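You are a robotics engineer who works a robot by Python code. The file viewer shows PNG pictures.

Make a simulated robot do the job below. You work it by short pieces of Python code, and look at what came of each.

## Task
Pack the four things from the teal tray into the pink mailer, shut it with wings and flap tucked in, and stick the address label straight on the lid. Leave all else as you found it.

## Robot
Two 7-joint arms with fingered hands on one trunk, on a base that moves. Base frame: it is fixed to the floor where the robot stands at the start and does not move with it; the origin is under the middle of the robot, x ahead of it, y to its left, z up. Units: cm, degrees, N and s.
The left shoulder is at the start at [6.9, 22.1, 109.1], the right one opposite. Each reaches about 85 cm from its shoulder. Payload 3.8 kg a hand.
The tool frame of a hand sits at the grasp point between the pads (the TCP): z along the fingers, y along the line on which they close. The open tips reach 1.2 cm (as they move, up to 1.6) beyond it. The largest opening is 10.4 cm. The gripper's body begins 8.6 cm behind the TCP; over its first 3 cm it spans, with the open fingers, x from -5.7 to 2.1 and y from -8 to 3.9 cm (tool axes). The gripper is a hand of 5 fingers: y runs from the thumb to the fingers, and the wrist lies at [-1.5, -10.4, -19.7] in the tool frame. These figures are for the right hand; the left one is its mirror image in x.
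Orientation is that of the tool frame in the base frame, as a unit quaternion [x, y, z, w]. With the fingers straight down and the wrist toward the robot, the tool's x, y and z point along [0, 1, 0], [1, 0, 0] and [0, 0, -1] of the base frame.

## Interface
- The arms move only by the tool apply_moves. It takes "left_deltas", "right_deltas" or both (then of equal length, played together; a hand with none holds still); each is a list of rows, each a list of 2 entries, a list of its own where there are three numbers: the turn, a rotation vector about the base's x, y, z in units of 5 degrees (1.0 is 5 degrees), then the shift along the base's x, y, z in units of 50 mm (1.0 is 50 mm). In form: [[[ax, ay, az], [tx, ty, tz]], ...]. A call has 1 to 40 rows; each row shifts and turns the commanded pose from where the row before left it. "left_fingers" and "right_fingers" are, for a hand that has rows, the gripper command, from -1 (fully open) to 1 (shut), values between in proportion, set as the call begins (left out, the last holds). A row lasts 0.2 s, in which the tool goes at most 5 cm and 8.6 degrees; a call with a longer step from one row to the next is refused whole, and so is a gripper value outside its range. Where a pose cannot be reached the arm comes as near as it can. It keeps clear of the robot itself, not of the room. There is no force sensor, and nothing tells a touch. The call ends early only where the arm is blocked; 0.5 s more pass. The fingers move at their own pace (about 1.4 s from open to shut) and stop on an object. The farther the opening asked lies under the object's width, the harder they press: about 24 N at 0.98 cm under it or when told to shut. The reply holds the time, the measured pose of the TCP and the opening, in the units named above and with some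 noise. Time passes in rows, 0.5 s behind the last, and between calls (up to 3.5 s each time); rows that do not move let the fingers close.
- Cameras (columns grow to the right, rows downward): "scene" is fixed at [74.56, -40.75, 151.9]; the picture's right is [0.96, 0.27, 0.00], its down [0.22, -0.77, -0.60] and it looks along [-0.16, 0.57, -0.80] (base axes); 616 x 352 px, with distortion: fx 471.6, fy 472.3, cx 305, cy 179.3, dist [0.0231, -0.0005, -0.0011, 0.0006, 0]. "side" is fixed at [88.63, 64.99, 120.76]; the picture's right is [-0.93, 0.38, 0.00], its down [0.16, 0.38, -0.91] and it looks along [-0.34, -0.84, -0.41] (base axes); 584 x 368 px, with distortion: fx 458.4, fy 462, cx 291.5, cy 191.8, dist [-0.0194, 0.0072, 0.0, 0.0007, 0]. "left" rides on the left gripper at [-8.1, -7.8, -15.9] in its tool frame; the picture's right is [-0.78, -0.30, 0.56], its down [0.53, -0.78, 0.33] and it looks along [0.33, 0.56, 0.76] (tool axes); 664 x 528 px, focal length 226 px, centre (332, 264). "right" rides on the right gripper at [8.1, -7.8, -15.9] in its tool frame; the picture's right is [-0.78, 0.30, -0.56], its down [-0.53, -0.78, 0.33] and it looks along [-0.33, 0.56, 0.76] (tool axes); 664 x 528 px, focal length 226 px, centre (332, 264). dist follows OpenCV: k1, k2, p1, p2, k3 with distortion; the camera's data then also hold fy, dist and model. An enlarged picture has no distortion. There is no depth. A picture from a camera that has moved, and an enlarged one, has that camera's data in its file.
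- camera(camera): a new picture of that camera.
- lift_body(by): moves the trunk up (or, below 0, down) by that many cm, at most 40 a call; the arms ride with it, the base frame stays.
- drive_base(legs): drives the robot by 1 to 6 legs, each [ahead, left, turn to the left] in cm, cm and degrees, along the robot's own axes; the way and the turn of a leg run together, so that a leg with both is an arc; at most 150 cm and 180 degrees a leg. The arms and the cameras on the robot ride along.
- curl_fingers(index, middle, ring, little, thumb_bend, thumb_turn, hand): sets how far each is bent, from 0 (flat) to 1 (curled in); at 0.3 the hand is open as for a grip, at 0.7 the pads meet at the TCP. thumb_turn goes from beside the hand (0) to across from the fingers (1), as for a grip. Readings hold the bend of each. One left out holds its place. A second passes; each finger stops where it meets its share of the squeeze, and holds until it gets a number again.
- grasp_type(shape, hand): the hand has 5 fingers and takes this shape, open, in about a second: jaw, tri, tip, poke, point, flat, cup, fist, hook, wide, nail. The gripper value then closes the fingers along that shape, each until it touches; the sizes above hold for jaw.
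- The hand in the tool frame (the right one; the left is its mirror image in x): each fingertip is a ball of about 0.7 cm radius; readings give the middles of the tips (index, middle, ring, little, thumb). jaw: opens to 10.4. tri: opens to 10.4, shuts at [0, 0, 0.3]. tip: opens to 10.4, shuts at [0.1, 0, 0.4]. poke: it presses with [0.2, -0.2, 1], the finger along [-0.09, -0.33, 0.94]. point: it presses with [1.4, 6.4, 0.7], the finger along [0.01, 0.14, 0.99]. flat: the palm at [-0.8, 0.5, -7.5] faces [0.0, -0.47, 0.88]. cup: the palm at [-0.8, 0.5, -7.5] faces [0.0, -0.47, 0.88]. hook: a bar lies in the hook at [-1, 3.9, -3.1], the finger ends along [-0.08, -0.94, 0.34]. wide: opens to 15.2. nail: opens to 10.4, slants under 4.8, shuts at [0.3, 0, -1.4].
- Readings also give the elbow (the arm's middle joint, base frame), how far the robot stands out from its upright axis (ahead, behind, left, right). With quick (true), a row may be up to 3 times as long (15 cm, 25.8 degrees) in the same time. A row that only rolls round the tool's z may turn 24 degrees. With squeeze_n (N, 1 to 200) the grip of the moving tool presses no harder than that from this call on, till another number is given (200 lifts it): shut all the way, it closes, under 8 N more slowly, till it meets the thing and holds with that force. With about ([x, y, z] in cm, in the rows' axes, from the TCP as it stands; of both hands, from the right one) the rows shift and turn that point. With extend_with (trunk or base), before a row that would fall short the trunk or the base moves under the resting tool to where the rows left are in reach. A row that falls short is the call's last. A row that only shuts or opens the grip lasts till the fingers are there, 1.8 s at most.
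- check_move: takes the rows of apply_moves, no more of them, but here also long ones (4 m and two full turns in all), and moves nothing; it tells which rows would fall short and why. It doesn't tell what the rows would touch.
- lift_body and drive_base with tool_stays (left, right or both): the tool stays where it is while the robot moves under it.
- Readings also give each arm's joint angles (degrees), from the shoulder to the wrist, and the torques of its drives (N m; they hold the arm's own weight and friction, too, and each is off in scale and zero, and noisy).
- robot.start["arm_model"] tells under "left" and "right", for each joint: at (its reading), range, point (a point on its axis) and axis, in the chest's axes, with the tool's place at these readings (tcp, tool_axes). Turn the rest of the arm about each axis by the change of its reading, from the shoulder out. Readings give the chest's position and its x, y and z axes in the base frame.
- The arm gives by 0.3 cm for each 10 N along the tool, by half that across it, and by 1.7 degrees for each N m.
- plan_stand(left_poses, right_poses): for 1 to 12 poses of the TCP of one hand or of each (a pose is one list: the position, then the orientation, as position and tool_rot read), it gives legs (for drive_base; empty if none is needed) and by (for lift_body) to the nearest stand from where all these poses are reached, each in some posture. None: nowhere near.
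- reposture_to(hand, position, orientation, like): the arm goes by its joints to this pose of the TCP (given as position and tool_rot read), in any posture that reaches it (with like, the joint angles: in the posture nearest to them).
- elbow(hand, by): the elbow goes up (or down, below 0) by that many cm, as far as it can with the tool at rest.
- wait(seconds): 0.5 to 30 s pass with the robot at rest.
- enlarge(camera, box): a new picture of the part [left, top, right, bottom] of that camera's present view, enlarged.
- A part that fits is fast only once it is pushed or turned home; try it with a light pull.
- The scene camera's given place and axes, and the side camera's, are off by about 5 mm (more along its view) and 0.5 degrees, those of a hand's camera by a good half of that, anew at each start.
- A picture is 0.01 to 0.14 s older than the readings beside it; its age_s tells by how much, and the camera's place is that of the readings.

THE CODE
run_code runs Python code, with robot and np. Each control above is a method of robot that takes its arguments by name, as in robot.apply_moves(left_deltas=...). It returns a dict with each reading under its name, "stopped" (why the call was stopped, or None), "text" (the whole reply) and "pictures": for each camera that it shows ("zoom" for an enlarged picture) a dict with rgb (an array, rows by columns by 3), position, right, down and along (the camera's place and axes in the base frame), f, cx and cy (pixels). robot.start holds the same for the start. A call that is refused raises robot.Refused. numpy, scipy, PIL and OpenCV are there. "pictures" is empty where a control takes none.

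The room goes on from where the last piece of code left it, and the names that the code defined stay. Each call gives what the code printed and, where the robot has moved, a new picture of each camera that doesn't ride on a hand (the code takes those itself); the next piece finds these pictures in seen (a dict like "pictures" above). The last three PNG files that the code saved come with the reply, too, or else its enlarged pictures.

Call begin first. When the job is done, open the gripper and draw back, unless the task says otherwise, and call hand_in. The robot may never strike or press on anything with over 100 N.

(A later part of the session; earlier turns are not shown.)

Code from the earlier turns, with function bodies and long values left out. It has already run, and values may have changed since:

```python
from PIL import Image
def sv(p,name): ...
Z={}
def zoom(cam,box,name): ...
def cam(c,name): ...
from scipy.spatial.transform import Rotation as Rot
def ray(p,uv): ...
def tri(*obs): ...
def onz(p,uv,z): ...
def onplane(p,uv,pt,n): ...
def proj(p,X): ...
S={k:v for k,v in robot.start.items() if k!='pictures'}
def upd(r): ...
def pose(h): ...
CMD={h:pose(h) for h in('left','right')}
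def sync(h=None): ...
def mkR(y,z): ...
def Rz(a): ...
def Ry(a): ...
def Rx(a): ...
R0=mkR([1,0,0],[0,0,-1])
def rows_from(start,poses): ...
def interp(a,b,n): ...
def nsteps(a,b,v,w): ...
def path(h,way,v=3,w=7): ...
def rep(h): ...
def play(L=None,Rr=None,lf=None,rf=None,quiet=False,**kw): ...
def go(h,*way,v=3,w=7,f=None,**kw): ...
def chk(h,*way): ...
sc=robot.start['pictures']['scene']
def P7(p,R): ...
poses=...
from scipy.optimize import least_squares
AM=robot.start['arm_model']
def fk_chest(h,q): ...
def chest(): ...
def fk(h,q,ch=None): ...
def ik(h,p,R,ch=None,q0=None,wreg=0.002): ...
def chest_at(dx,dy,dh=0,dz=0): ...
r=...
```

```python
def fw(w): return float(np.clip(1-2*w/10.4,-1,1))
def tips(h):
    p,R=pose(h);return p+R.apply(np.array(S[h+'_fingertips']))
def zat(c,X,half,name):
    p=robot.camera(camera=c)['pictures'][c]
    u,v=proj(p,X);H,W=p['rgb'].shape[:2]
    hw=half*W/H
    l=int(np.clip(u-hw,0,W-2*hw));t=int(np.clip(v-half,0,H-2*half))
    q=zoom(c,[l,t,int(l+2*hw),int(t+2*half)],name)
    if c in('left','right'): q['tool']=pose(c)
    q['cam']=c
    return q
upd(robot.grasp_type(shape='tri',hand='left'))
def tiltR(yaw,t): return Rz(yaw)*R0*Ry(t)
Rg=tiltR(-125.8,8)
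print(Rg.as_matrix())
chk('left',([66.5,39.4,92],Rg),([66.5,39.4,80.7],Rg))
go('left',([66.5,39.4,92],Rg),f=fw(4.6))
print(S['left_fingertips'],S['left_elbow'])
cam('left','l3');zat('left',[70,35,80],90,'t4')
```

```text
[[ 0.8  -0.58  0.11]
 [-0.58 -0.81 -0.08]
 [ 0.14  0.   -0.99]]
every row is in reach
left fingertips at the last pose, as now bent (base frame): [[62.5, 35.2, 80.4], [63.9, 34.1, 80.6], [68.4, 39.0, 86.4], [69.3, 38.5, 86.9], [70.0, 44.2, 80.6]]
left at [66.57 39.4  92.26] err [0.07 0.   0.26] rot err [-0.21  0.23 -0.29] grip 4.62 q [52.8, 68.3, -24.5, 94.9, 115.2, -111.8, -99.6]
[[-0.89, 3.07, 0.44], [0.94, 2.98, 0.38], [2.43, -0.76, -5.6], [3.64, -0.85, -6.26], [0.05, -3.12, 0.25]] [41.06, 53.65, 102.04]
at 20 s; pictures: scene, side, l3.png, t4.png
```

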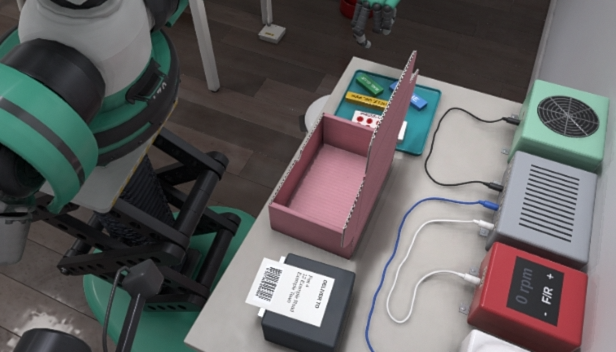

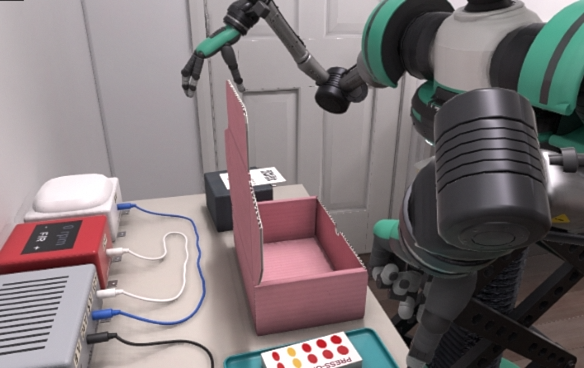

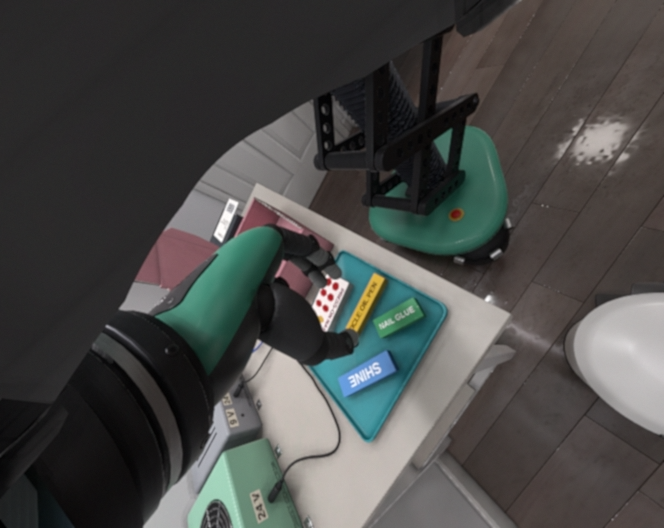

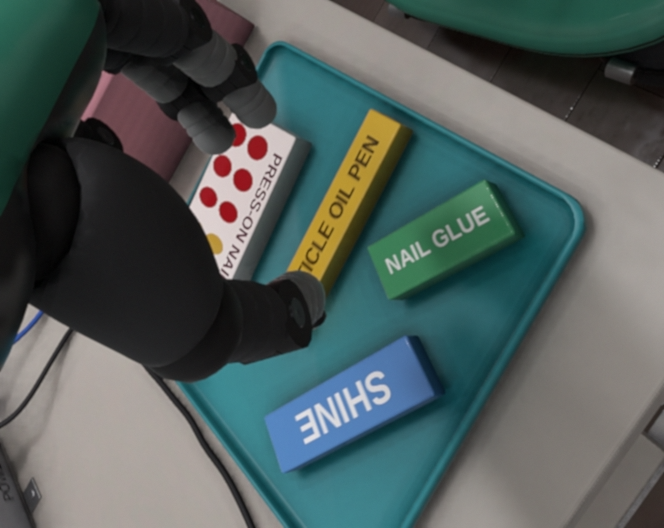

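```python
CAMOF={'a':'scene','b':'scene','z':'scene','c':'side','t3':'side','d':'left','t1':'left','t2':'left','t4':'left','l1':'left','l2':'left','l3':'left','e':'right','f':'right'}
for k,v in CAMOF.items(): Z[k]['cam']=v
OBS={
'lab1':[('b',(146,55)),('f',(163,342))],'lab2':[('b',(370,123)),('f',(326,152))],'lab3':[('b',(324,273)),('f',(472,263))],'lab4':[('b',(87,197)),('f',(347,462))],
'bFRt':[('z',(194,264)),('d',(577,338)),('e',(290,431)),('c',(312,165))],
'bFRb':[('z',(197,303)),('d',(573,393)),('e',(299,486))],
'bFLt':[('z',(281,117)),('d',(274,481)),('c',(374,253))],
'bFLb':[('d',(310,504)),('t3',(447,180))],
'bBLi':[('d',(287,388)),('e',(200,182))],
'bBRb':[('e',(446,385)),('b',(417,62))],
'n1':[('t1',(386,74)),('t2',(490,7)),('t3',(149,281))],
'n2':[('t1',(294,137)),('t2',(372,86)),('a',(383,271))],
'n3':[('t1',(394,304)),('t2',(541,258)),('t3',(444,299)),('a',(156,222)),('t4',(297,137))],
'n4':[('t1',(503,238)),('t3',(388,218))],
'n3b':[('t1',(403,315)),('t2',(541,273)),('t3',(441,328)),('t4',(313,145))],
'p1':[('t1',(317,419)),('t2',(448,393)),('a',(123,139)),('t4',(403,126))],
'p2':[('t1',(357,402)),('t2',(501,370)),('a',(112,165)),('t4',(371,110))],
'g1':[('t1',(177,453)),('t2',(252,441)),('a',(194,60)),('t4',(517,233))],
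'g2':[('t1',(222,459)),('t2',(320,445)),('a',(158,81)),('t4',(485,181))],
'g3':[('t1',(203,328)),('t2',(271,299)),('a',(280,127)),('t4',(389,298))],
'g4':[('t1',(247,329)),('t2',(334,297)),('a',(243,149)),('t4',(369,247))],
's1':[('t1',(134,328)),('t2',(177,308)),('a',(338,93)),('t4',(438,393))],
's2':[('t1',(175,330)),('t2',(235,305)),('a',(304,115)),('t4',(407,336))],
's3':[('t1',(163,177)),('t2',(194,145)),('a',(474,188)),('t4',(282,471))],
's4':[('t1',(201,173)),('t2',(246,137)),('a',(440,212)),('t4',(265,415))],
'tc':[('l1',(331,335)),('l2',(401,323)),('z',(331,27)),('l3',(511,315))],
}
CORR={c:np.zeros(6) for c in('scene','side','left','right')}
def corrected(p,c):
    B=np.c_[p['right'],p['down'],p['along']]
    q=dict(p);q['position']=p['position']+B@c[:3]
    B2=B@Rot.from_rotvec(np.radians(c[3:])).as_matrix()
    q['right'],q['down'],q['along']=B2.T;return q
def C(n):
    p=Z[n];return corrected(p,CORR[p['cam']])
def ctri(*obs): return tri(*[(C(n),uv) for n,uv in obs])
def ba(OBS,verbose=True):
    names=list(OBS);cams=list(CORR);views=sorted({n for o in OBS.values() for n,_ in o if Z[n]['cam'] in('left','right')})
    X0=np.array([ctri(*OBS[k])[0] for k in names])
    sig={'scene':[.4,.4,.7,.5,.5,.5],'side':[.4,.4,.7,.5,.5,.5],'left':[.25,.25,.35,.3,.3,.3],'right':[.25,.25,.35,.3,.3,.3]}
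    def f(x):
        cc={c:x[6*i:6*i+6] for i,c in enumerate(cams)};vv={v:x[24+6*i:30+6*i] for i,v in enumerate(views)}
        X=x[24+6*len(views):].reshape(-1,3);r=[];cache={}
        for k,P in zip(names,X):
            for n,uv in OBS[k]:
                if n not in cache: cache[n]=corrected(Z[n],cc[Z[n]['cam']]+vv.get(n,0))
                r+=list((proj(cache[n],P)-uv)/1.8)
        for c in cams:r+=list(cc[c]/sig[c])
        for v in views:r+=list(vv[v]/np.array([.06,.06,.06,.1,.1,.1]))
        return np.array(r)
    x0=np.r_[np.concatenate([CORR[c] for c in cams]),np.zeros(6*len(views)),X0.ravel()]
    s=least_squares(f,x0,loss='soft_l1',f_scale=1.5)
    for i,c in enumerate(cams):CORR[c]=s.x[6*i:6*i+6];print(c,CORR[c])
    X=s.x[24+6*len(views):].reshape(-1,3)
    print('rms',np.sqrt(np.mean(s.fun**2)))
    if verbose:
        for k,P in zip(names,X):print(k,P,ctri(*OBS[k])[1])
    return dict(zip(names,X))
PT=ba(OBS)
```

```text
scene [-0.06  0.23  0.38 -0.52  0.15  0.01]
side [-0.1   0.26  0.07 -0.22 -0.29 -0.12]
left [-0.03 -0.04 -0.66 -0.29  0.27 -0.23]
right [-0.03  0.25 -0.19  0.02 -0.05 -0.09]
rms 0.3991153805731873
lab1 [ 59.41 -10.43  85.63] [0.01 0.01]
lab2 [ 70.75 -10.87  85.54] [0.03 0.03]
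lab3 [ 70.49 -18.42  85.56] [0.02 0.02]
lab4 [ 59.13 -17.98  85.58] [0. 0.]
bFRt [57.24 -1.19 85.89] [0.05 0.14 0.11 0.09]
bFRb [57.15 -1.32 78.35] [0.06 0.07 0.11]
bFLt [60.5  21.51 85.79] [0.1  0.14 0.11]
bFLb [60.67 21.86 77.97] [0.07 0.07]
bBLi [74.25 18.27 79.03] [0.09 0.09]
bBRb [71.95 -3.53 78.43] [0.02 0.02]
n1 [76.45 24.57 79.74] [0.04 0.04 0.05]
n2 [76.5  29.74 79.78] [0.07 0.04 0.03]
n3 [65.59 30.   79.72] [0.08 0.07 0.05 0.04 0.1 ]
n4 [65.53 24.9  79.78] [0.02 0.02]
n3b [65.66 29.96 78.19] [0.07 0.06 0.03 0.04]
p1 [62.82 35.36 79.47] [0.12 0.03 0.05 0.08]
p2 [62.66 33.47 79.45] [0.05 0.04 0.04 0.04]
g1 [65.01 42.2  79.35] [0.08 0.05 0.05 0.02]
g2 [63.54 40.13 79.35] [0.12 0.11 0.05 0.04]
g3 [70.14 38.32 79.53] [0.06 0.03 0.05 0.03]
g4 [68.66 36.33 79.49] [0.1  0.03 0.07 0.06]
s1 [72.49 41.83 79.33] [0.14 0.01 0.07 0.12]
s2 [71.09 39.71 79.33] [0.12 0.1  0.05 0.06]
s3 [79.95 36.83 79.42] [0.08 0.06 0.06 0.1 ]
s4 [78.54 34.8  79.38] [0.12 0.05 0.09 0.13]
tc [61.1  49.35 77.38] [0.2  0.32 0.29 0.12]
at 20 s; pictures: none, as the robot has not moved
```

```python
from PIL import ImageDraw
def overlay(n,pts=(),lines=(),balls=(),name=None,raw=False,scale=1,col=(255,255,0)):
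    p=Z[n] if raw else C(n);im=Image.fromarray(Z[n]['rgb']).copy()
    if scale!=1: im=im.resize((im.width*scale,im.height*scale),Image.LANCZOS)
    d=ImageDraw.Draw(im)
    pr=lambda X:(proj(p,X)+.5)*scale-.5
    for X in pts:
        u,v=pr(X);d.line([u-4,v,u+4,v],fill=col);d.line([u,v-4,u,v+4],fill=col)
    for X in balls:
        u,v=pr(X);r=0.7*p['f']/((X-p['position'])@p['along'])*scale;d.ellipse([u-r,v-r,u+r,v+r],outline=col)
    for L in lines: d.line([tuple(pr(X)) for X in L],fill=col)
    im.save((name or n)+'.png')
T=tips('left');print(T)
zat('left',T[[0,1,4]].mean(0),55,'k1');overlay('k1',balls=T,raw=True)
zat('side',T[[0,1,4]].mean(0),50,'k2');overlay('k2',balls=T,raw=True)
zat('scene',T[[0,1,4]].mean(0),32,'k3');overlay('k3',balls=T,raw=True)
```

```text
[[64.1  37.4  91.72]
 [65.61 36.41 92.03]
 [68.36 39.08 98.14]
 [69.31 38.5  98.96]
 [68.48 41.87 92.  ]]
at 20 s; pictures: k1.png, k2.png, k3.png
```

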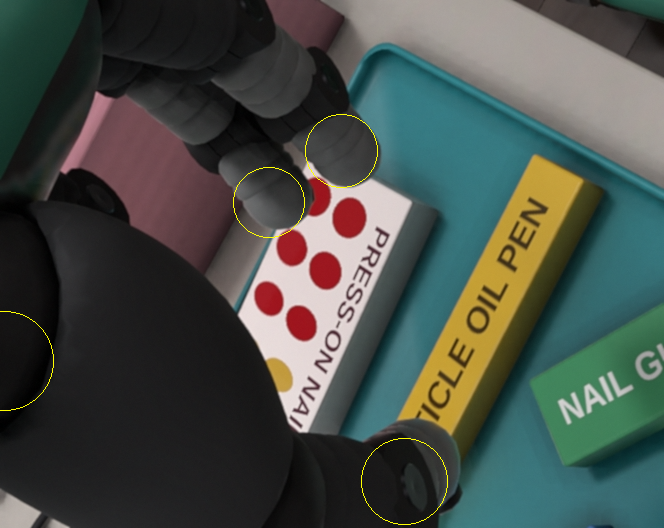

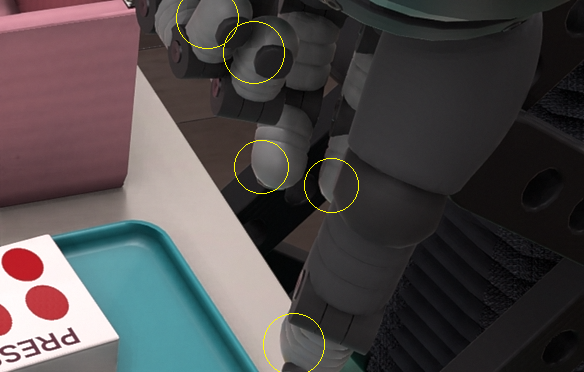

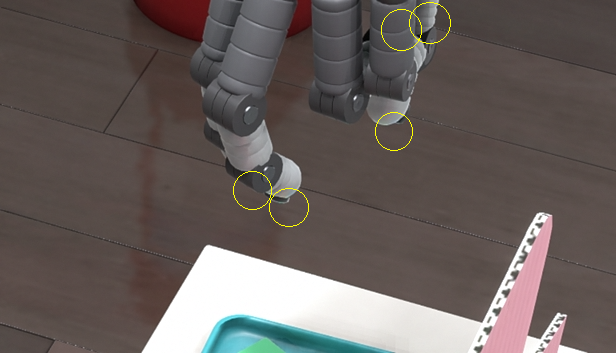

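```python
KNOWN=[('k1',(345,151),T[0]),('k1',(277,194),T[1]),('k1',(417,463),T[4]),('k2',(278,163),T[1]),('k3',(281,179),T[1]),('k3',(388,105),T[4])]
def ba(OBS,verbose=True):
    names=list(OBS);cams=list(CORR);views=sorted({n for o in OBS.values() for n,_ in o if Z[n]['cam'] in('left','right')})
    X0=np.array([ctri(*OBS[k])[0] for k in names])
    sig={'scene':[.4,.4,.7,.5,.5,.5],'side':[.4,.4,.7,.5,.5,.5],'left':[.25,.25,.35,.3,.3,.3],'right':[.25,.25,.35,.3,.3,.3]}
    def f(x):
        cc={c:x[6*i:6*i+6] for i,c in enumerate(cams)};vv={v:x[24+6*i:30+6*i] for i,v in enumerate(views)}
        X=x[24+6*len(views):].reshape(-1,3);r=[];cache={}
        for k,P in zip(names,X):
            for n,uv in OBS[k]:
                if n not in cache: cache[n]=corrected(Z[n],cc[Z[n]['cam']]+vv.get(n,0))
                r+=list((proj(cache[n],P)-uv)/1.5)
        for n,uv,P in KNOWN:
            p=corrected(Z[n],cc[Z[n]['cam']]);d=(P-p['position'])@p['along']
            r+=list((proj(p,P)-uv)*d/p['f']/0.1)
        for c in cams:r+=list(cc[c]/sig[c])
        for v in views:r+=list(vv[v]/np.array([.06,.06,.06,.1,.1,.1]))
        return np.array(r)
    x0=np.r_[np.concatenate([CORR[c] for c in cams]),np.zeros(6*len(views)),X0.ravel()]
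    s=least_squares(f,x0,loss='soft_l1',f_scale=1.5)
    for i,c in enumerate(cams):CORR[c]=s.x[6*i:6*i+6];print(c,CORR[c])
    X=s.x[24+6*len(views):].reshape(-1,3)
    print('rms',np.sqrt(np.mean(s.fun**2)))
    if verbose:
        for k,P in zip(names,X):print(k,P,ctri(*OBS[k])[1])
        for i,v in enumerate(views):print(v,s.x[24+6*i:30+6*i])
    return dict(zip(names,X))
PT=ba(OBS)
for n in('k1','k2','k3'):overlay(n,balls=T)
```

```text
scene [ 0.03  0.23  0.14 -0.41  0.12  0.05]
side [-0.25  0.06  0.13 -0.21 -0.18 -0.21]
left [-0.25 -0.09 -0.9  -0.24  0.27 -0.25]
right [ 0.03  0.22 -0.31  0.09 -0.03 -0.01]
rms 0.4811162500121723
lab1 [ 59.43 -10.39  85.81] [0.01 0.01]
lab2 [ 70.79 -10.84  85.72] [0.03 0.03]
lab3 [ 70.52 -18.39  85.72] [0.02 0.02]
lab4 [ 59.15 -17.94  85.74] [0. 0.]
bFRt [57.27 -1.18 86.14] [0.04 0.13 0.09 0.08]
bFRb [57.18 -1.31 78.61] [0.06 0.06 0.1 ]
bFLt [60.54 21.55 86.08] [0.09 0.11 0.09]
bFLb [60.71 21.88 78.29] [0.05 0.05]
bBLi [74.36 18.34 79.21] [0.12 0.12]
bBRb [71.98 -3.5  78.66] [0.03 0.03]
n1 [76.47 24.59 80.07] [0.04 0.04 0.05]
n2 [76.55 29.75 80.1 ] [0.09 0.05 0.04]
n3 [65.62 30.01 80.04] [0.08 0.09 0.09 0.05 0.12]
n4 [65.56 24.91 80.09] [0. 0.]
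n3b [65.69 29.97 78.51] [0.08 0.06 0.05 0.05]
p1 [62.85 35.38 79.79] [0.11 0.03 0.03 0.08]
p2 [62.69 33.48 79.77] [0.05 0.05 0.05 0.06]
g1 [65.04 42.22 79.67] [0.08 0.06 0.05 0.04]
g2 [63.57 40.14 79.68] [0.12 0.12 0.05 0.05]
g3 [70.17 38.34 79.85] [0.07 0.02 0.06 0.05]
g4 [68.7  36.34 79.81] [0.11 0.02 0.07 0.07]
s1 [72.53 41.85 79.65] [0.14 0.02 0.08 0.13]
s2 [71.13 39.73 79.64] [0.13 0.1  0.07 0.07]
s3 [79.99 36.83 79.74] [0.09 0.07 0.08 0.13]
s4 [78.59 34.81 79.69] [0.14 0.06 0.11 0.16]
tc [61.11 49.37 77.74] [0.21 0.32 0.32 0.11]
d [-0.03  0.    0.02 -0.03 -0.04 -0.02]
e [ 0.    0.02 -0.   -0.01  0.   -0.  ]
f [-0.   -0.01 -0.01  0.02 -0.01 -0.  ]
l1 [ 0.   -0.01  0.    0.02  0.   -0.  ]
l2 [-0.02 -0.01  0.01  0.02 -0.03  0.  ]
l3 [ 0.   -0.01 -0.    0.01  0.01 -0.01]
t1 [ 0.04  0.   -0.02  0.02  0.12  0.01]
t2 [ 0.01 -0.03  0.01  0.05  0.03  0.01]
t4 [-0.02  0.02 -0.03 -0.08 -0.03 -0.03]
at 20 s; pictures: k1.png, k2.png, k3.png
```

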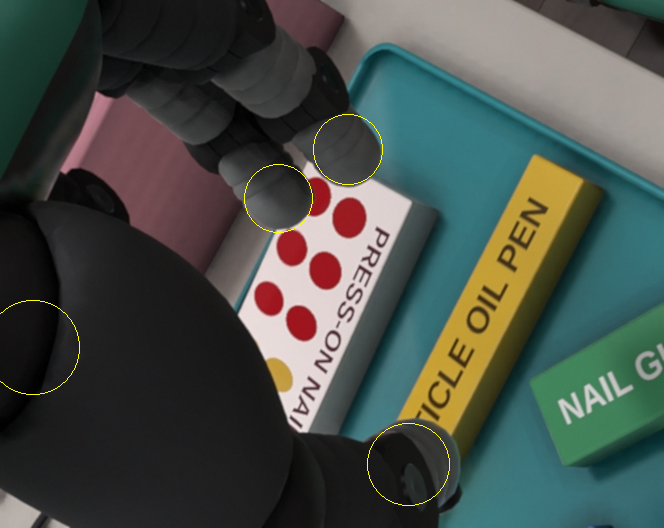

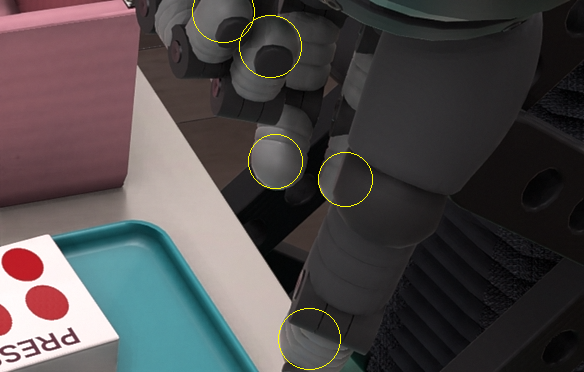

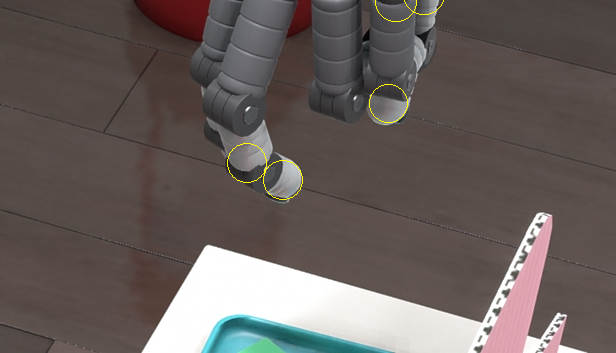

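```python
Rg=tiltR(-126.8,4)
go('left',([66.85,39.25,84],Rg),([66.85,39.25,81.2],Rg),v=2)
def tq(h): return np.array(S[h+'_joint torques'])
for z in [80.8,80.4,80.1,79.8]:
    go('left',([66.85,39.25,z],Rg),quiet=True)
    print(z,pose('left')[0],tips('left')[[0,1,4],2],S['left_bend'],tq('left'))
T=tips('left')
zat('left',T[[0,1,4]].mean(0),55,'k4');overlay('k4',balls=T[[0,1,4]],pts=[PT[k] for k in PT])
zat('scene',T[[0,1,4]].mean(0),32,'k5');overlay('k5',balls=T[[0,1,4]],pts=[PT[k] for k in PT])
```

```text
left at [67.01 39.17 81.31] err [ 0.16 -0.08  0.11] rot err [-0.24 -0.03 -0.18] grip 4.62 q [47.5, 65.7, -33.7, 90.8, 107.0, -103.8, -108.1]
80.8 [67.06 39.29 80.9 ] [80.4  80.59 80.65] [0.52, 0.52, 0.95, 0.96, 0.52, 1.0] [ 9.39  6.89  6.11  2.32  0.88 -0.22 -0.01]
80.4 [66.85 39.29 80.33] [79.84 80.03 80.07] [0.52, 0.52, 0.95, 0.96, 0.52, 1.0] [ 9.64  7.85  6.29  2.59  0.95 -0.19  0.  ]
80.1 [66.93 39.23 80.11] [79.62 79.81 79.85] [0.52, 0.52, 0.95, 0.96, 0.52, 1.0] [ 9.47  6.94  5.96  2.21  0.84 -0.2  -0.03]
79.8 [66.97 39.24 79.97] [79.48 79.67 79.71] [0.52, 0.52, 0.95, 0.96, 0.52, 1.0] [ 9.71  6.87  6.1   2.18  0.8  -0.22 -0.05]
at 25 s; pictures: scene, side, k4.png, k5.png
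```

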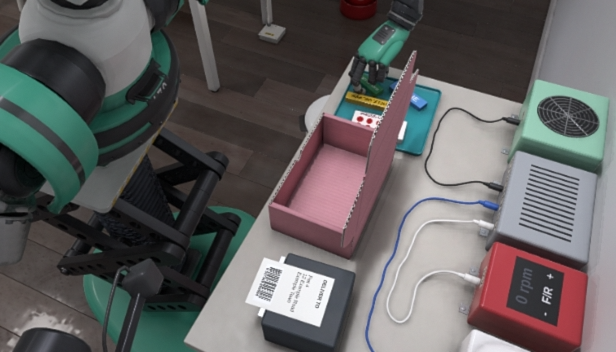

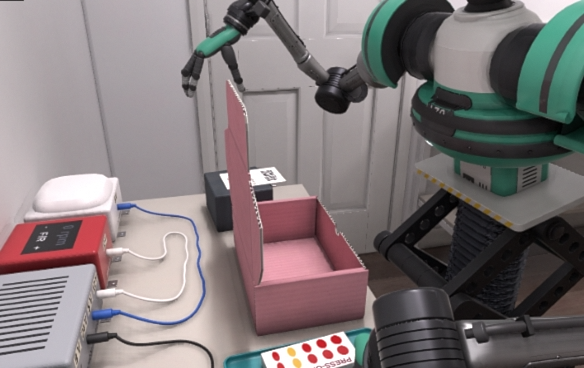

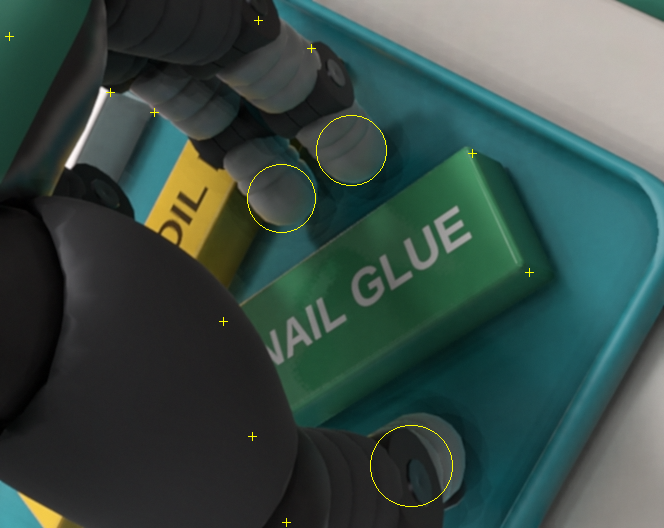

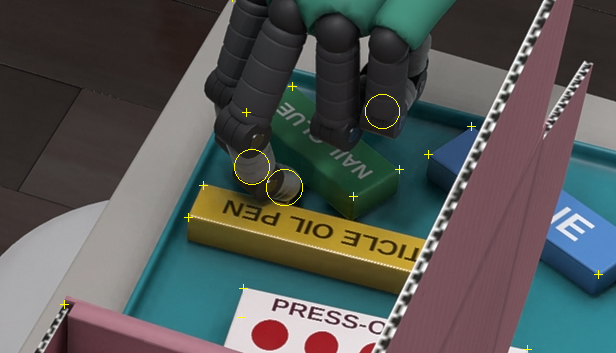

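```python
for z in [79.6,79.4,79.2]:
    go('left',([66.8,39.25,z],Rg),quiet=True)
    print(z,pose('left')[0],tips('left')[[0,1,4],2],S['left_fingertips'][0],tq('left'))
    if pose('left')[0][2]-z>0.3:break
print(S['chest position'])
```

```text
79.6 [66.95 39.35 79.86] [79.37 79.56 79.6 ] [-0.89, 3.07, 0.44] [ 8.99  6.85  5.77  2.05  0.74 -0.22 -0.04]
79.4 [66.82 39.28 79.61] [79.12 79.28 79.35] [-0.89, 3.07, 0.44] [ 8.33  6.55  4.9   1.6   0.26 -0.3  -0.03]
79.2 [66.81 39.25 79.6 ] [79.12 79.27 79.32] [-0.89, 3.07, 0.44] [ 6.51  6.11  3.87  1.49 -0.14  0.11 -0.03]
[26.79, 4.97, 109.95]
at 26 s; pictures: scene, side
```

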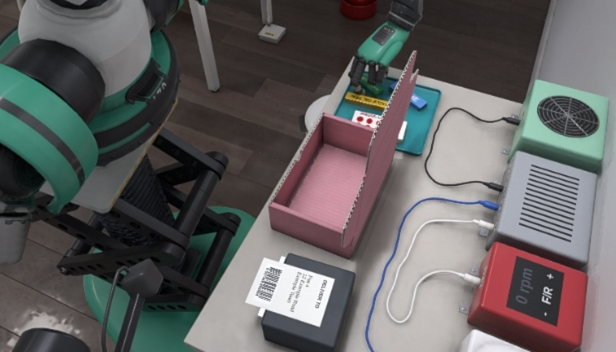

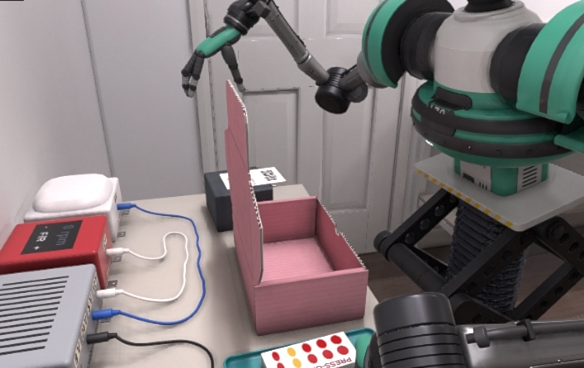

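```python
go('left',([66.8,39.25,79.7],Rg),quiet=True)
def grip(h,f,n=1,**kw):
    P=[CMD[h]]*n
    r=play(L=P,lf=f,quiet=True,**kw) if h=='left' else play(Rr=P,rf=f,quiet=True,**kw)
    print('grip',S[h+'_grip_width'],S[h+'_fingertips']);return r
grip('left',1,n=4,squeeze_n=8)
go('left',([66.8,39.25,82],Rg),v=0.8)
go('left',([66.8,39.25,90],Rg))
print(S['left_fingertips'])
zat('left',pose('left')[0],70,'k6')
```

```text
grip 2.22 [[-0.85, 1.63, 0.44], [0.98, 1.76, 0.39], [2.45, -0.77, -6.1], [3.62, -0.7, -6.77], [-0.03, -1.94, 0.3]]
left at [66.84 39.31 82.24] err [0.04 0.06 0.24] rot err [-0.17 -0.17 -0.07] grip 2.22 q [47.6, 66.1, -32.8, 91.6, 107.6, -104.6, -107.3]
left at [66.95 39.34 90.18] err [0.15 0.09 0.18] rot err [-0.17 -0.17 -0.07] grip 2.22 q [58.1, 68.1, -33.8, 93.0, 114.0, -111.3, -100.4]
[[-0.85, 1.63, 0.44], [0.83, 1.71, 0.28], [2.5, -0.29, -6.53], [3.73, -0.4, -7.12], [-0.03, -1.94, 0.3]]
at 31 s; pictures: scene, side, k6.png
```

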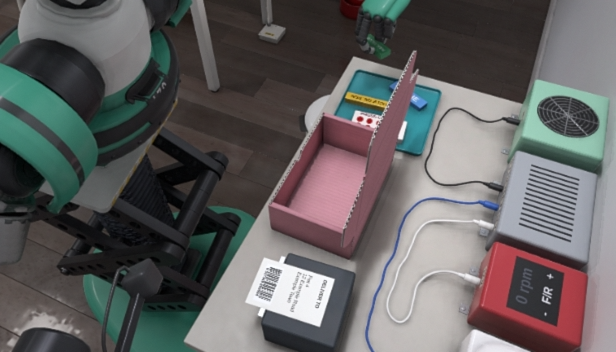

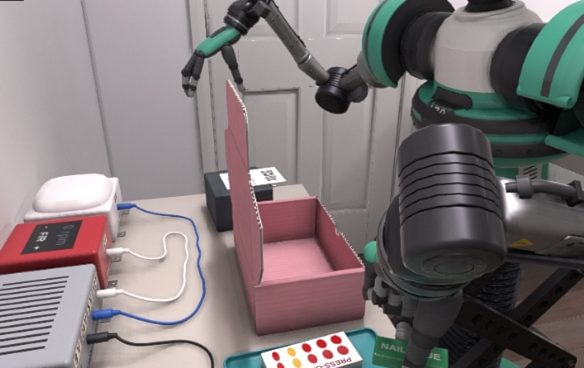

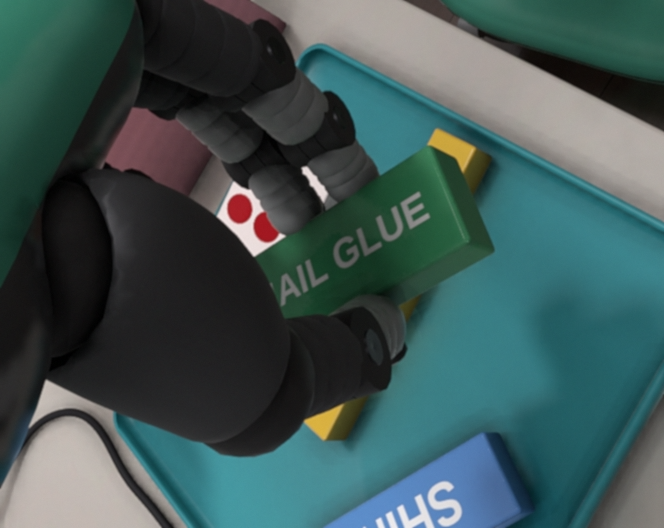

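```python
BOX={'o':np.array([58.9,10.18]),'yaw':-8.25}
def B(u,v,z):
    a=np.radians(BOX['yaw']);return np.r_[BOX['o']+u*np.array([np.cos(a),np.sin(a)])+v*np.array([-np.sin(a),np.cos(a)]),z]
def toB(X):
    a=np.radians(BOX['yaw']);d=np.array(X)[...,:2]-BOX['o'];return np.stack([d@[np.cos(a),np.sin(a)],d@[-np.sin(a),np.cos(a)],np.array(X)[...,2]],-1)
Rp=tiltR(-98.25,4)
chk('left',(B(5,18,90.5),Rp),(B(8,-5.3,90.5),Rp),(B(8,-5.3,80),Rp))
go('left',(B(5,18,90.5),Rp),(B(8,-5.3,90.5),Rp),(B(8,-5.3,86),Rp))
print(S['left_elbow'])
zat('scene',B(8,-5,88),70,'k7');zat('side',B(8,-5,88),70,'k8')
```

```text
every row is in reach
left fingertips at the last pose, as now bent (base frame): [[65.0, 2.3, 79.7], [66.8, 2.0, 79.9], [68.2, 3.9, 86.8], [69.3, 3.9, 87.5], [66.4, 5.7, 79.9]]
left at [65.88  3.91 86.2 ] err [-0.18  0.12  0.2 ] rot err [-0.04  0.1  -0.13] grip 2.18 q [65.7, 34.6, -55.8, 113.9, 82.8, -77.4, -32.3]
[52.32, 41.44, 95.1]
at 34 s; pictures: scene, side, k7.png, k8.png
```

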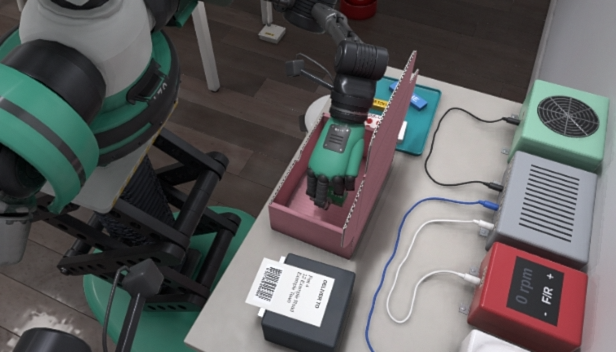

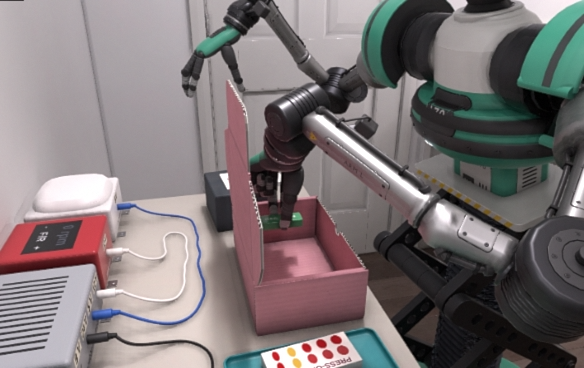

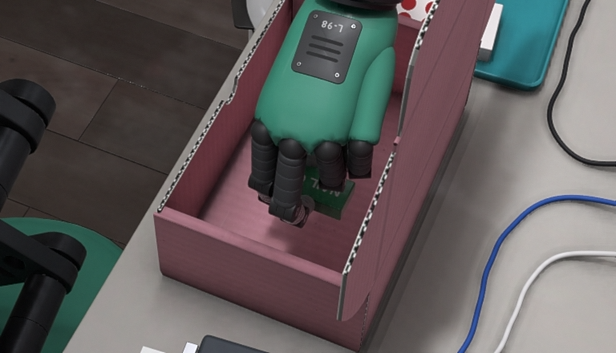

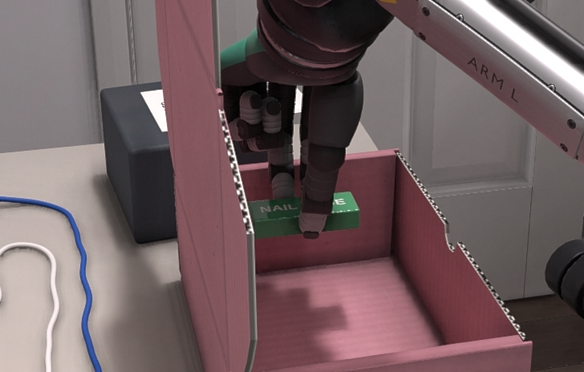

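```python
go('left',(B(8.3,-5.5,81),Rp),v=1.5)
for z in [80.4,80.1,79.85]:
    go('left',(B(8.3,-5.5,z),Rp),quiet=True);print(z,pose('left')[0],tq('left'))
grip('left',fw(3.4),n=2)
go('left',(B(8.3,-5.3,83),Rp),v=1)
go('left',(B(7,-3,91),Rp))
zat('scene',B(8,0,82),70,'k7');zat('left',B(8,0,80),110,'k8')
```

```text
left at [66.23  3.63 81.21] err [-0.09  0.08  0.21] rot err [-0.04  0.1  -0.13] grip 2.18 q [62.1, 34.8, -59.5, 111.0, 79.5, -72.3, -36.4]
80.4 [66.23  3.67 80.65] [11.63 -0.69  6.17  3.8   0.48  0.58 -0.03]
80.1 [66.4   3.63 80.18] [11.72 -0.84  6.    3.62  0.48  0.59 -0.01]
79.85 [66.36  3.58 79.85] [11.27 -0.54  5.75  3.89  0.52  0.59 -0.01]
grip 3.31 [[-0.92, 2.29, 0.45], [0.84, 2.3, 0.27], [2.52, -0.58, -6.3], [3.7, -0.7, -6.89], [0.06, -2.5, 0.28]]
left at [66.48  3.83 83.21] err [0.13 0.09 0.21] rot err [-0.04  0.1  -0.13] grip 3.38 q [63.6, 34.8, -58.0, 111.7, 81.0, -74.2, -35.3]
left at [65.42  6.44 91.26] err [0.02 0.23 0.26] rot err [-0.17 -0.01 -0.13] grip 3.38 q [69.4, 37.9, -51.0, 116.9, 89.4, -81.8, -30.6]
at 41 s; pictures: scene, side, k7.png, k8.png
```

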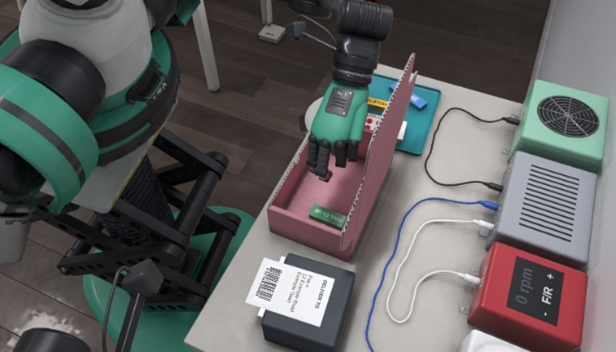

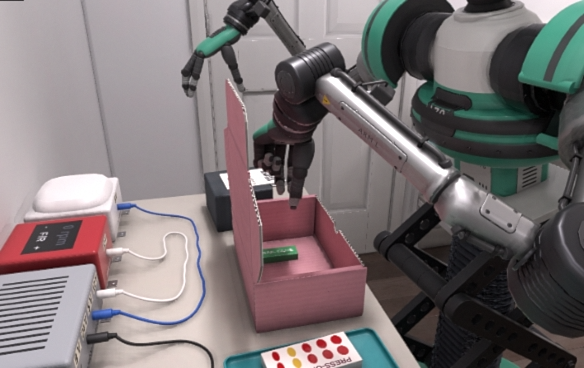

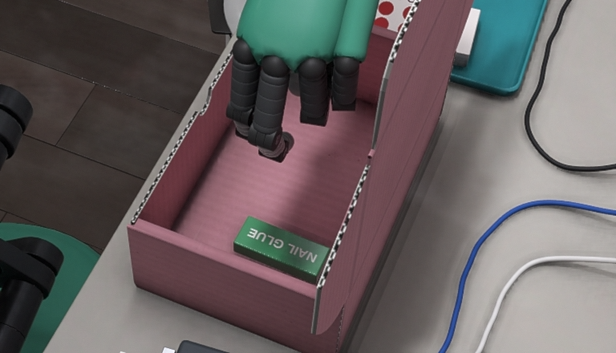

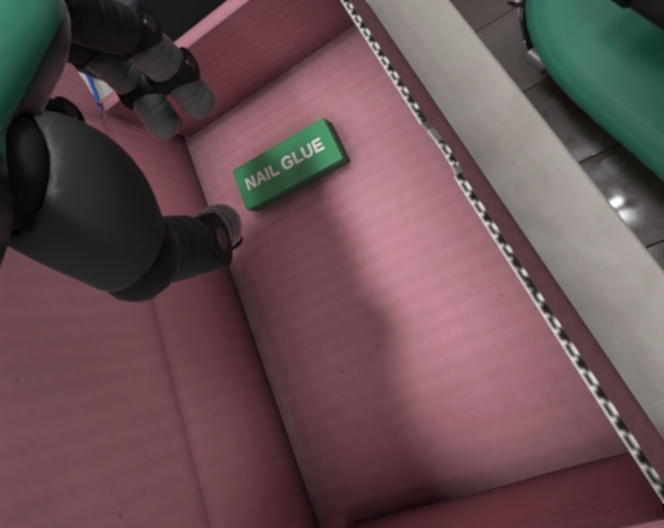

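```python
pf=[onz(C('t1'),(232,216),79.85),onz(C('t1'),(265,198),79.85),onz(C('t2'),(296,180),79.85),onz(C('t2'),(338,155),79.85)]
print(np.array(pf));far=np.mean(pf,0);near=(PT['p1']+PT['p2'])/2;cen=(far+near)/2;ang=np.degrees(np.arctan2(*(far-near)[[1,0]]));print(cen,ang,np.linalg.norm(far-near))
Rg=tiltR(ang-90,4)
go('left',(B(4,18,91),Rp),([cen[0]-1.5,cen[1],90],Rg),([cen[0],cen[1],84],Rg),f=fw(3.4))
go('left',([cen[0],cen[1],79.8],Rg),v=1.5)
T=tips('left');print(T)
zat('left',T[[0,1,4]].mean(0),70,'k4')
zat('scene',T[[0,1,4]].mean(0),32,'k5')
```

```text
[[74.94 34.56 79.85]
 [74.67 32.66 79.85]
 [74.72 34.53 79.85]
 [74.59 32.6  79.85]]
[68.75 34.01 79.81] -4.01625449185399 11.992828527848374
left at [68.94 33.89 84.11] err [ 0.19 -0.12  0.11] rot err [-0.08 -0.12 -0.46] grip 3.38 q [47.6, 74.2, -36.5, 104.2, 112.0, -78.3, -74.9]
left at [68.74 33.81 79.99] err [-0.01 -0.2   0.19] rot err [-0.21 -0.12  0.11] grip 3.38 q [43.4, 73.2, -38.0, 102.6, 110.1, -73.9, -78.3]
[[67.73 31.52 79.47]
 [69.43 31.29 79.75]
 [70.89 34.59 85.66]
 [71.94 34.44 86.44]
 [68.99 36.3  79.71]]
at 45 s; pictures: scene, side, k4.png, k5.png
```

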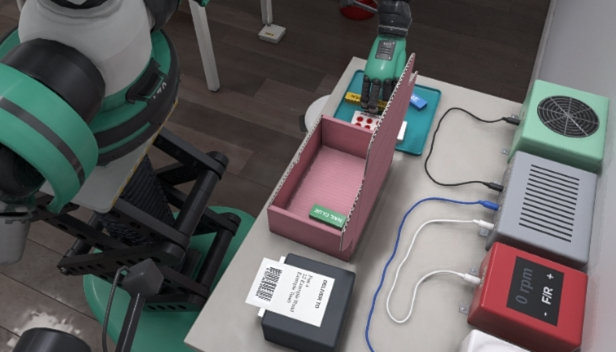

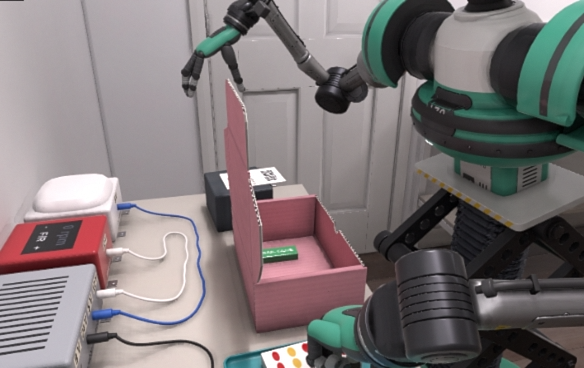

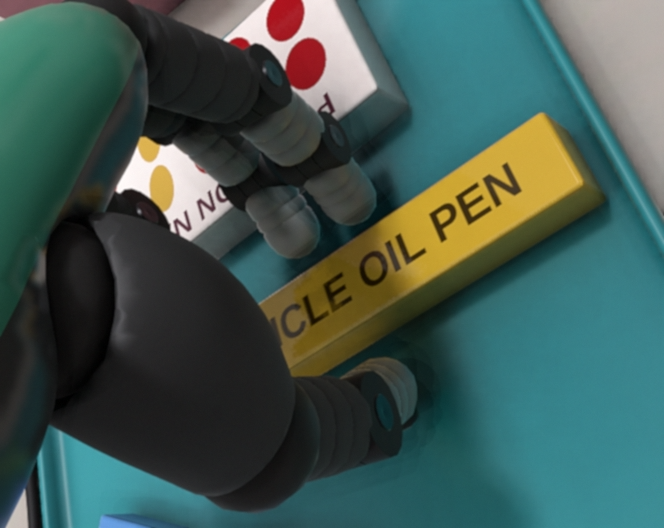

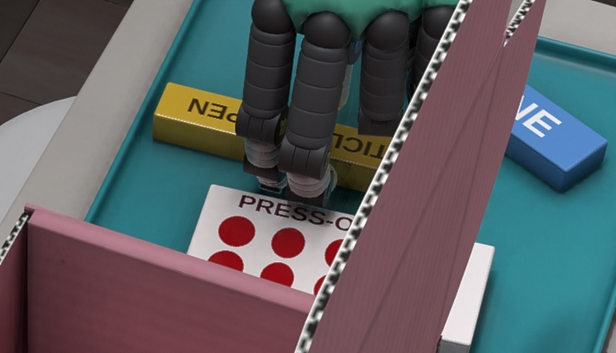

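```python
grip('left',1,n=4,squeeze_n=8)
go('left',([cen[0],cen[1],82],Rg),v=0.8)
go('left',([cen[0]-3,cen[1],91],Rg))
zat('left',pose('left')[0],90,'k6')
zat('scene',B(5,0,84),78,'z2')
zat('side',B(6,3,83),72,'c2')
```

```text
grip 1.51 [[-0.95, 1.38, 0.43], [0.96, 1.38, 0.41], [2.52, -0.7, -6.35], [3.56, -0.66, -6.84], [-0.03, -1.62, 0.33]]
left at [68.94 33.96 82.19] err [ 0.19 -0.05  0.19] rot err [-0.1  -0.12  0.11] grip 1.51 q [45.1, 73.7, -36.8, 103.5, 110.9, -76.2, -76.4]
left at [65.71 33.98 91.22] err [-0.04 -0.03  0.22] rot err [ 0.01 -0.13  0.23] grip 1.51 q [47.8, 83.1, -29.9, 112.0, 120.2, -80.4, -70.0]
at 49 s; pictures: scene, side, k6.png, z2.png, c2.png
```

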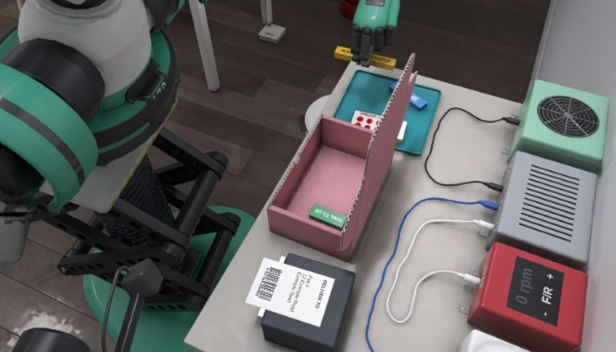

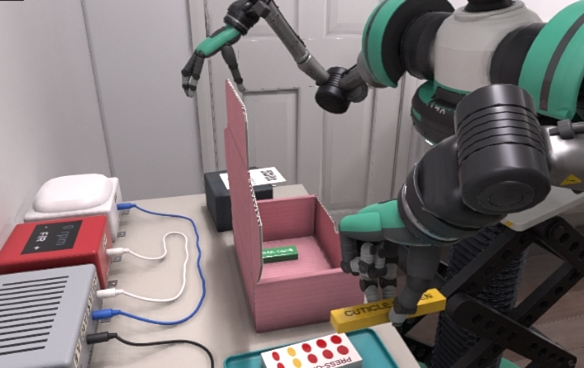

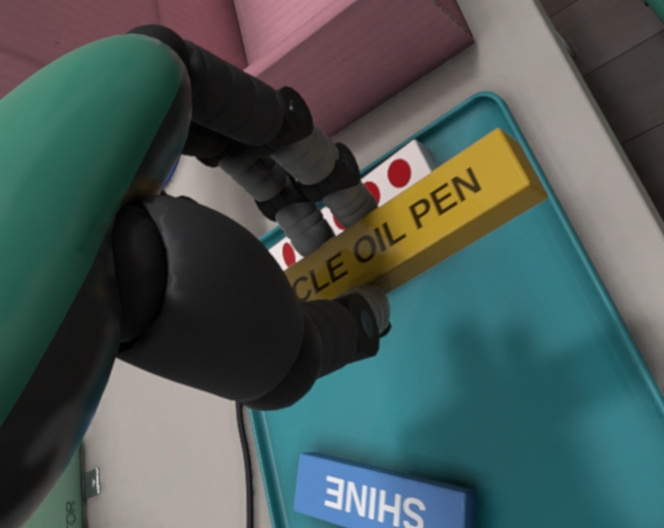

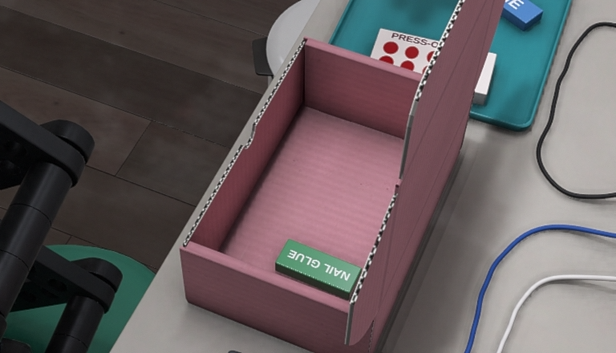

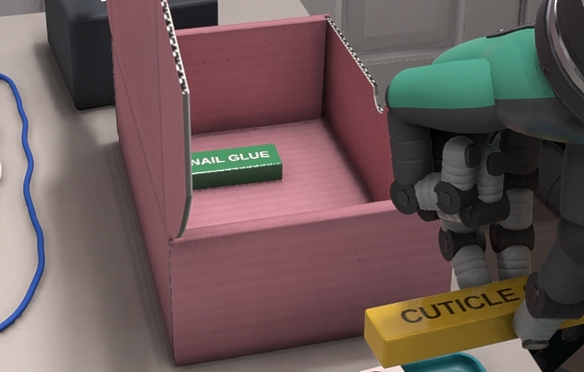

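```python
def setbox(FR,FL):
    d=FL-FR;BOX['yaw']=float(np.degrees(np.arctan2(-d[0],d[1])));BOX['o']=((FR+FL)/2)[:2];print(BOX,np.linalg.norm(d))
FR=onz(C('z2'),(181,249),86.1);FL=onz(C('z2'),(304,38),86.1);print(FR,FL);setbox(FR,FL)
ZT=78.35;ZH=86.05
def boxlines():
    L=[]
    for z in(ZT,ZH):L.append([B(0,-11.5,z),B(15,-11.5,z),B(15,11.5,z),B(0,11.5,z),B(0,-11.5,z)])
    for u in(0,15):
        for v in(-11.5,11.5):L.append([B(u,v,ZT),B(u,v,ZH)])
    return L
overlay('z2',lines=boxlines());overlay('c2',lines=boxlines())
print('glue',toB(np.array([onz(C('z2'),p,79.9) for p in[(288,239),(275,263),(360,266),(350,292)]])))
```

```text
[57.15 -1.87 86.1 ] [60.41 21.14 86.1 ]
{'o': array([58.78,  9.64]), 'yaw': -8.062851720374391} 23.24624487002334
glue [[ 5.28 -3.86 79.9 ]
 [ 5.24 -6.36 79.9 ]
 [11.49 -3.89 79.9 ]
 [11.63 -6.43 79.9 ]]
at 49 s; pictures: z2.png, c2.png
```

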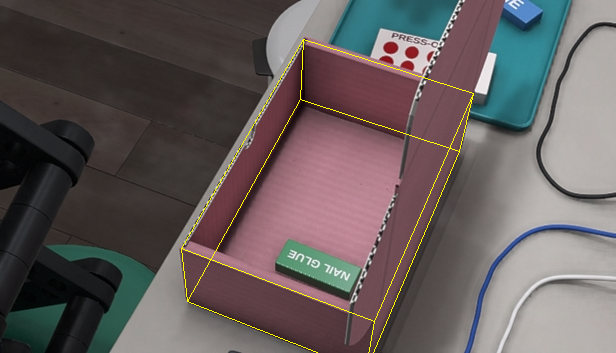

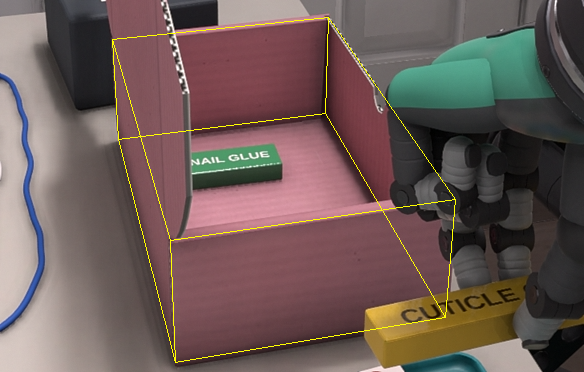

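```python
Rp=tiltR(BOX['yaw']-90,4)
go('left',(B(5,14,91),Rp),(B(7.6,-0.4,90),Rp))
go('left',(B(7.6,-0.4,84),Rp),(B(8.1,-0.4,80.4),Rp),v=1.5)
go('left',(B(8.2,-1.7,80.2),Rp),(B(8.2,-1.7,79.85),Rp),v=0.5)
zat('scene',B(5,0,84),78,'z2');overlay('z2',lines=boxlines())
grip('left',fw(2.6),n=2)
go('left',(B(8.2,-1.7,83),Rp),v=1)
go('left',(B(6,2,91),Rp))
zat('left',B(8,0,80),110,'k8');overlay('k8',lines=boxlines())
```

```text
left at [66.28  8.13 90.26] err [ 0.03 -0.04  0.26] rot err [-0.29  0.11  0.13] grip 1.51 q [68.3, 40.6, -50.6, 116.1, 90.5, -81.0, -33.7]
left at [66.96  8.06 80.5 ] err [ 0.21 -0.04  0.1 ] rot err [-0.09 -0.36  0.03] grip 1.53 q [58.7, 41.3, -55.5, 112.6, 82.6, -72.5, -42.0]
left at [66.83  6.71 80.04] err [ 0.17 -0.09  0.19] rot err [-0.2  -0.35  0.03] grip 1.52 q [58.7, 39.5, -56.5, 111.9, 81.0, -72.0, -41.0]
grip 2.58 [[-0.9, 1.87, 0.39], [0.99, 2.06, 0.28], [2.54, -0.46, -6.59], [3.72, -0.62, -7.07], [0.05, -2.25, 0.3]]
left at [66.67  6.95 83.21] err [0.01 0.15 0.21] rot err [-0.2  -0.35  0.03] grip 2.66 q [61.4, 39.4, -54.6, 113.7, 83.1, -75.1, -38.3]
left at [65.09 10.87 91.2 ] err [0.09 0.1  0.2 ] rot err [-0.21 -0.47  0.03] grip 2.62 q [66.8, 46.2, -47.1, 120.5, 93.9, -81.7, -34.5]
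at 59 s; pictures: scene, side, z2.png, k8.png
```

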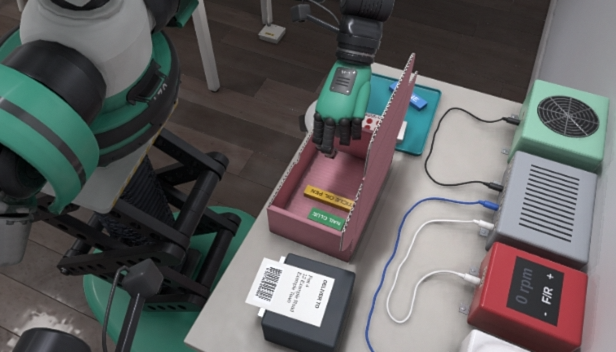

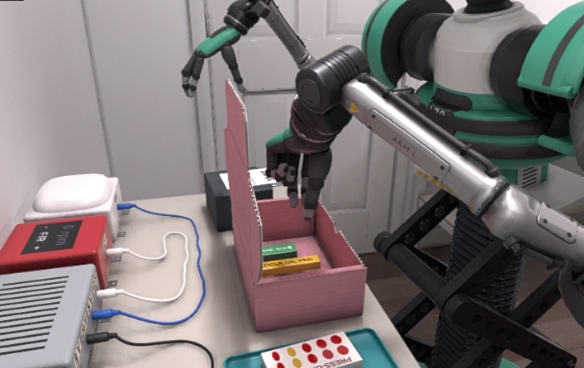

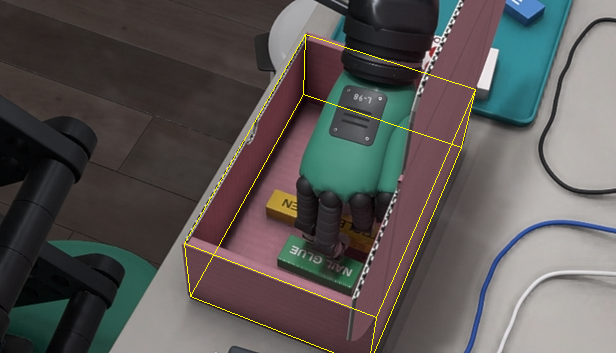

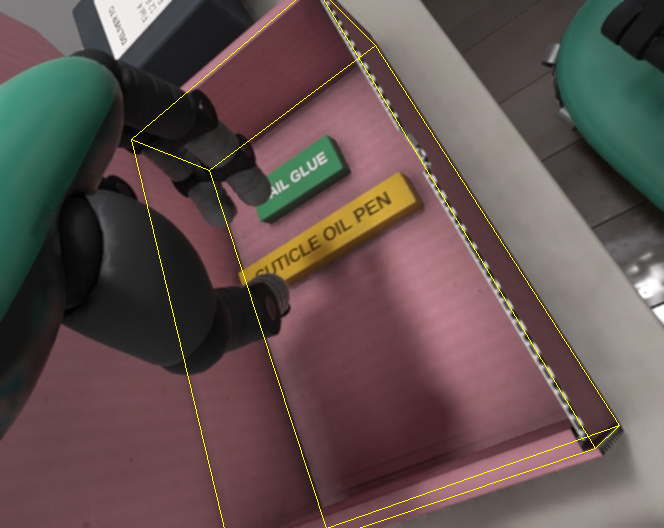

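```python
print('glue',toB(np.array([onz(C('k8'),p,79.9) for p in[(329,136),(345,160)]])),'pen',toB(np.array([onz(C('k8'),p,79.95) for p in[(401,172),(417,197),(239,273)]])))
cen=np.mean([PT[k] for k in('s1','s2','s3','s4')],0);Rg=tiltR(-123.7,5);print(cen)
way=[(B(4,20,91),Rp),([67,40,90],Rg),([cen[0],cen[1]+0.5,86],Rg),([cen[0],cen[1],84],Rg)]
chk('left',*way)
go('left',*way,f=fw(4.4))
go('left',([cen[0],cen[1],79.75],Rg),v=1.5)
T=tips('left');print(T)
zat('left',T[[0,1,4]].mean(0),70,'k4')
```

```text
glue [[ 5.   -6.94 79.9 ]
 [ 4.78 -4.94 79.9 ]] pen [[ 2.27 -2.38 79.95]
 [ 2.19 -0.69 79.95]
 [14.25 -2.43 79.95]]
[75.56 38.3  79.68]
every row is in reach
left fingertips at the last pose, as now bent (base frame): [[73.9, 37.2, 83.7], [75.4, 36.2, 83.9], [77.8, 37.8, 89.9], [78.7, 37.3, 90.6], [76.9, 40.1, 83.9]]
left at [75.6  38.4  84.19] err [0.04 0.1  0.19] rot err [-0.02  0.1   0.2 ] grip 4.31 q [71.0, 53.0, -48.5, 68.6, 104.2, -107.6, -109.4]
left at [75.66 38.4  79.84] err [0.1  0.1  0.09] rot err [-0.19 -0.09  0.05] grip 4.31 q [67.0, 52.0, -49.1, 66.9, 102.3, -103.8, -113.0]
[[73.33 36.48 79.36]
 [74.86 35.51 79.61]
 [77.77 37.84 85.5 ]
 [78.63 37.44 86.23]
 [77.36 40.87 79.6 ]]
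at 64 s; pictures: scene, side, k4.png
```

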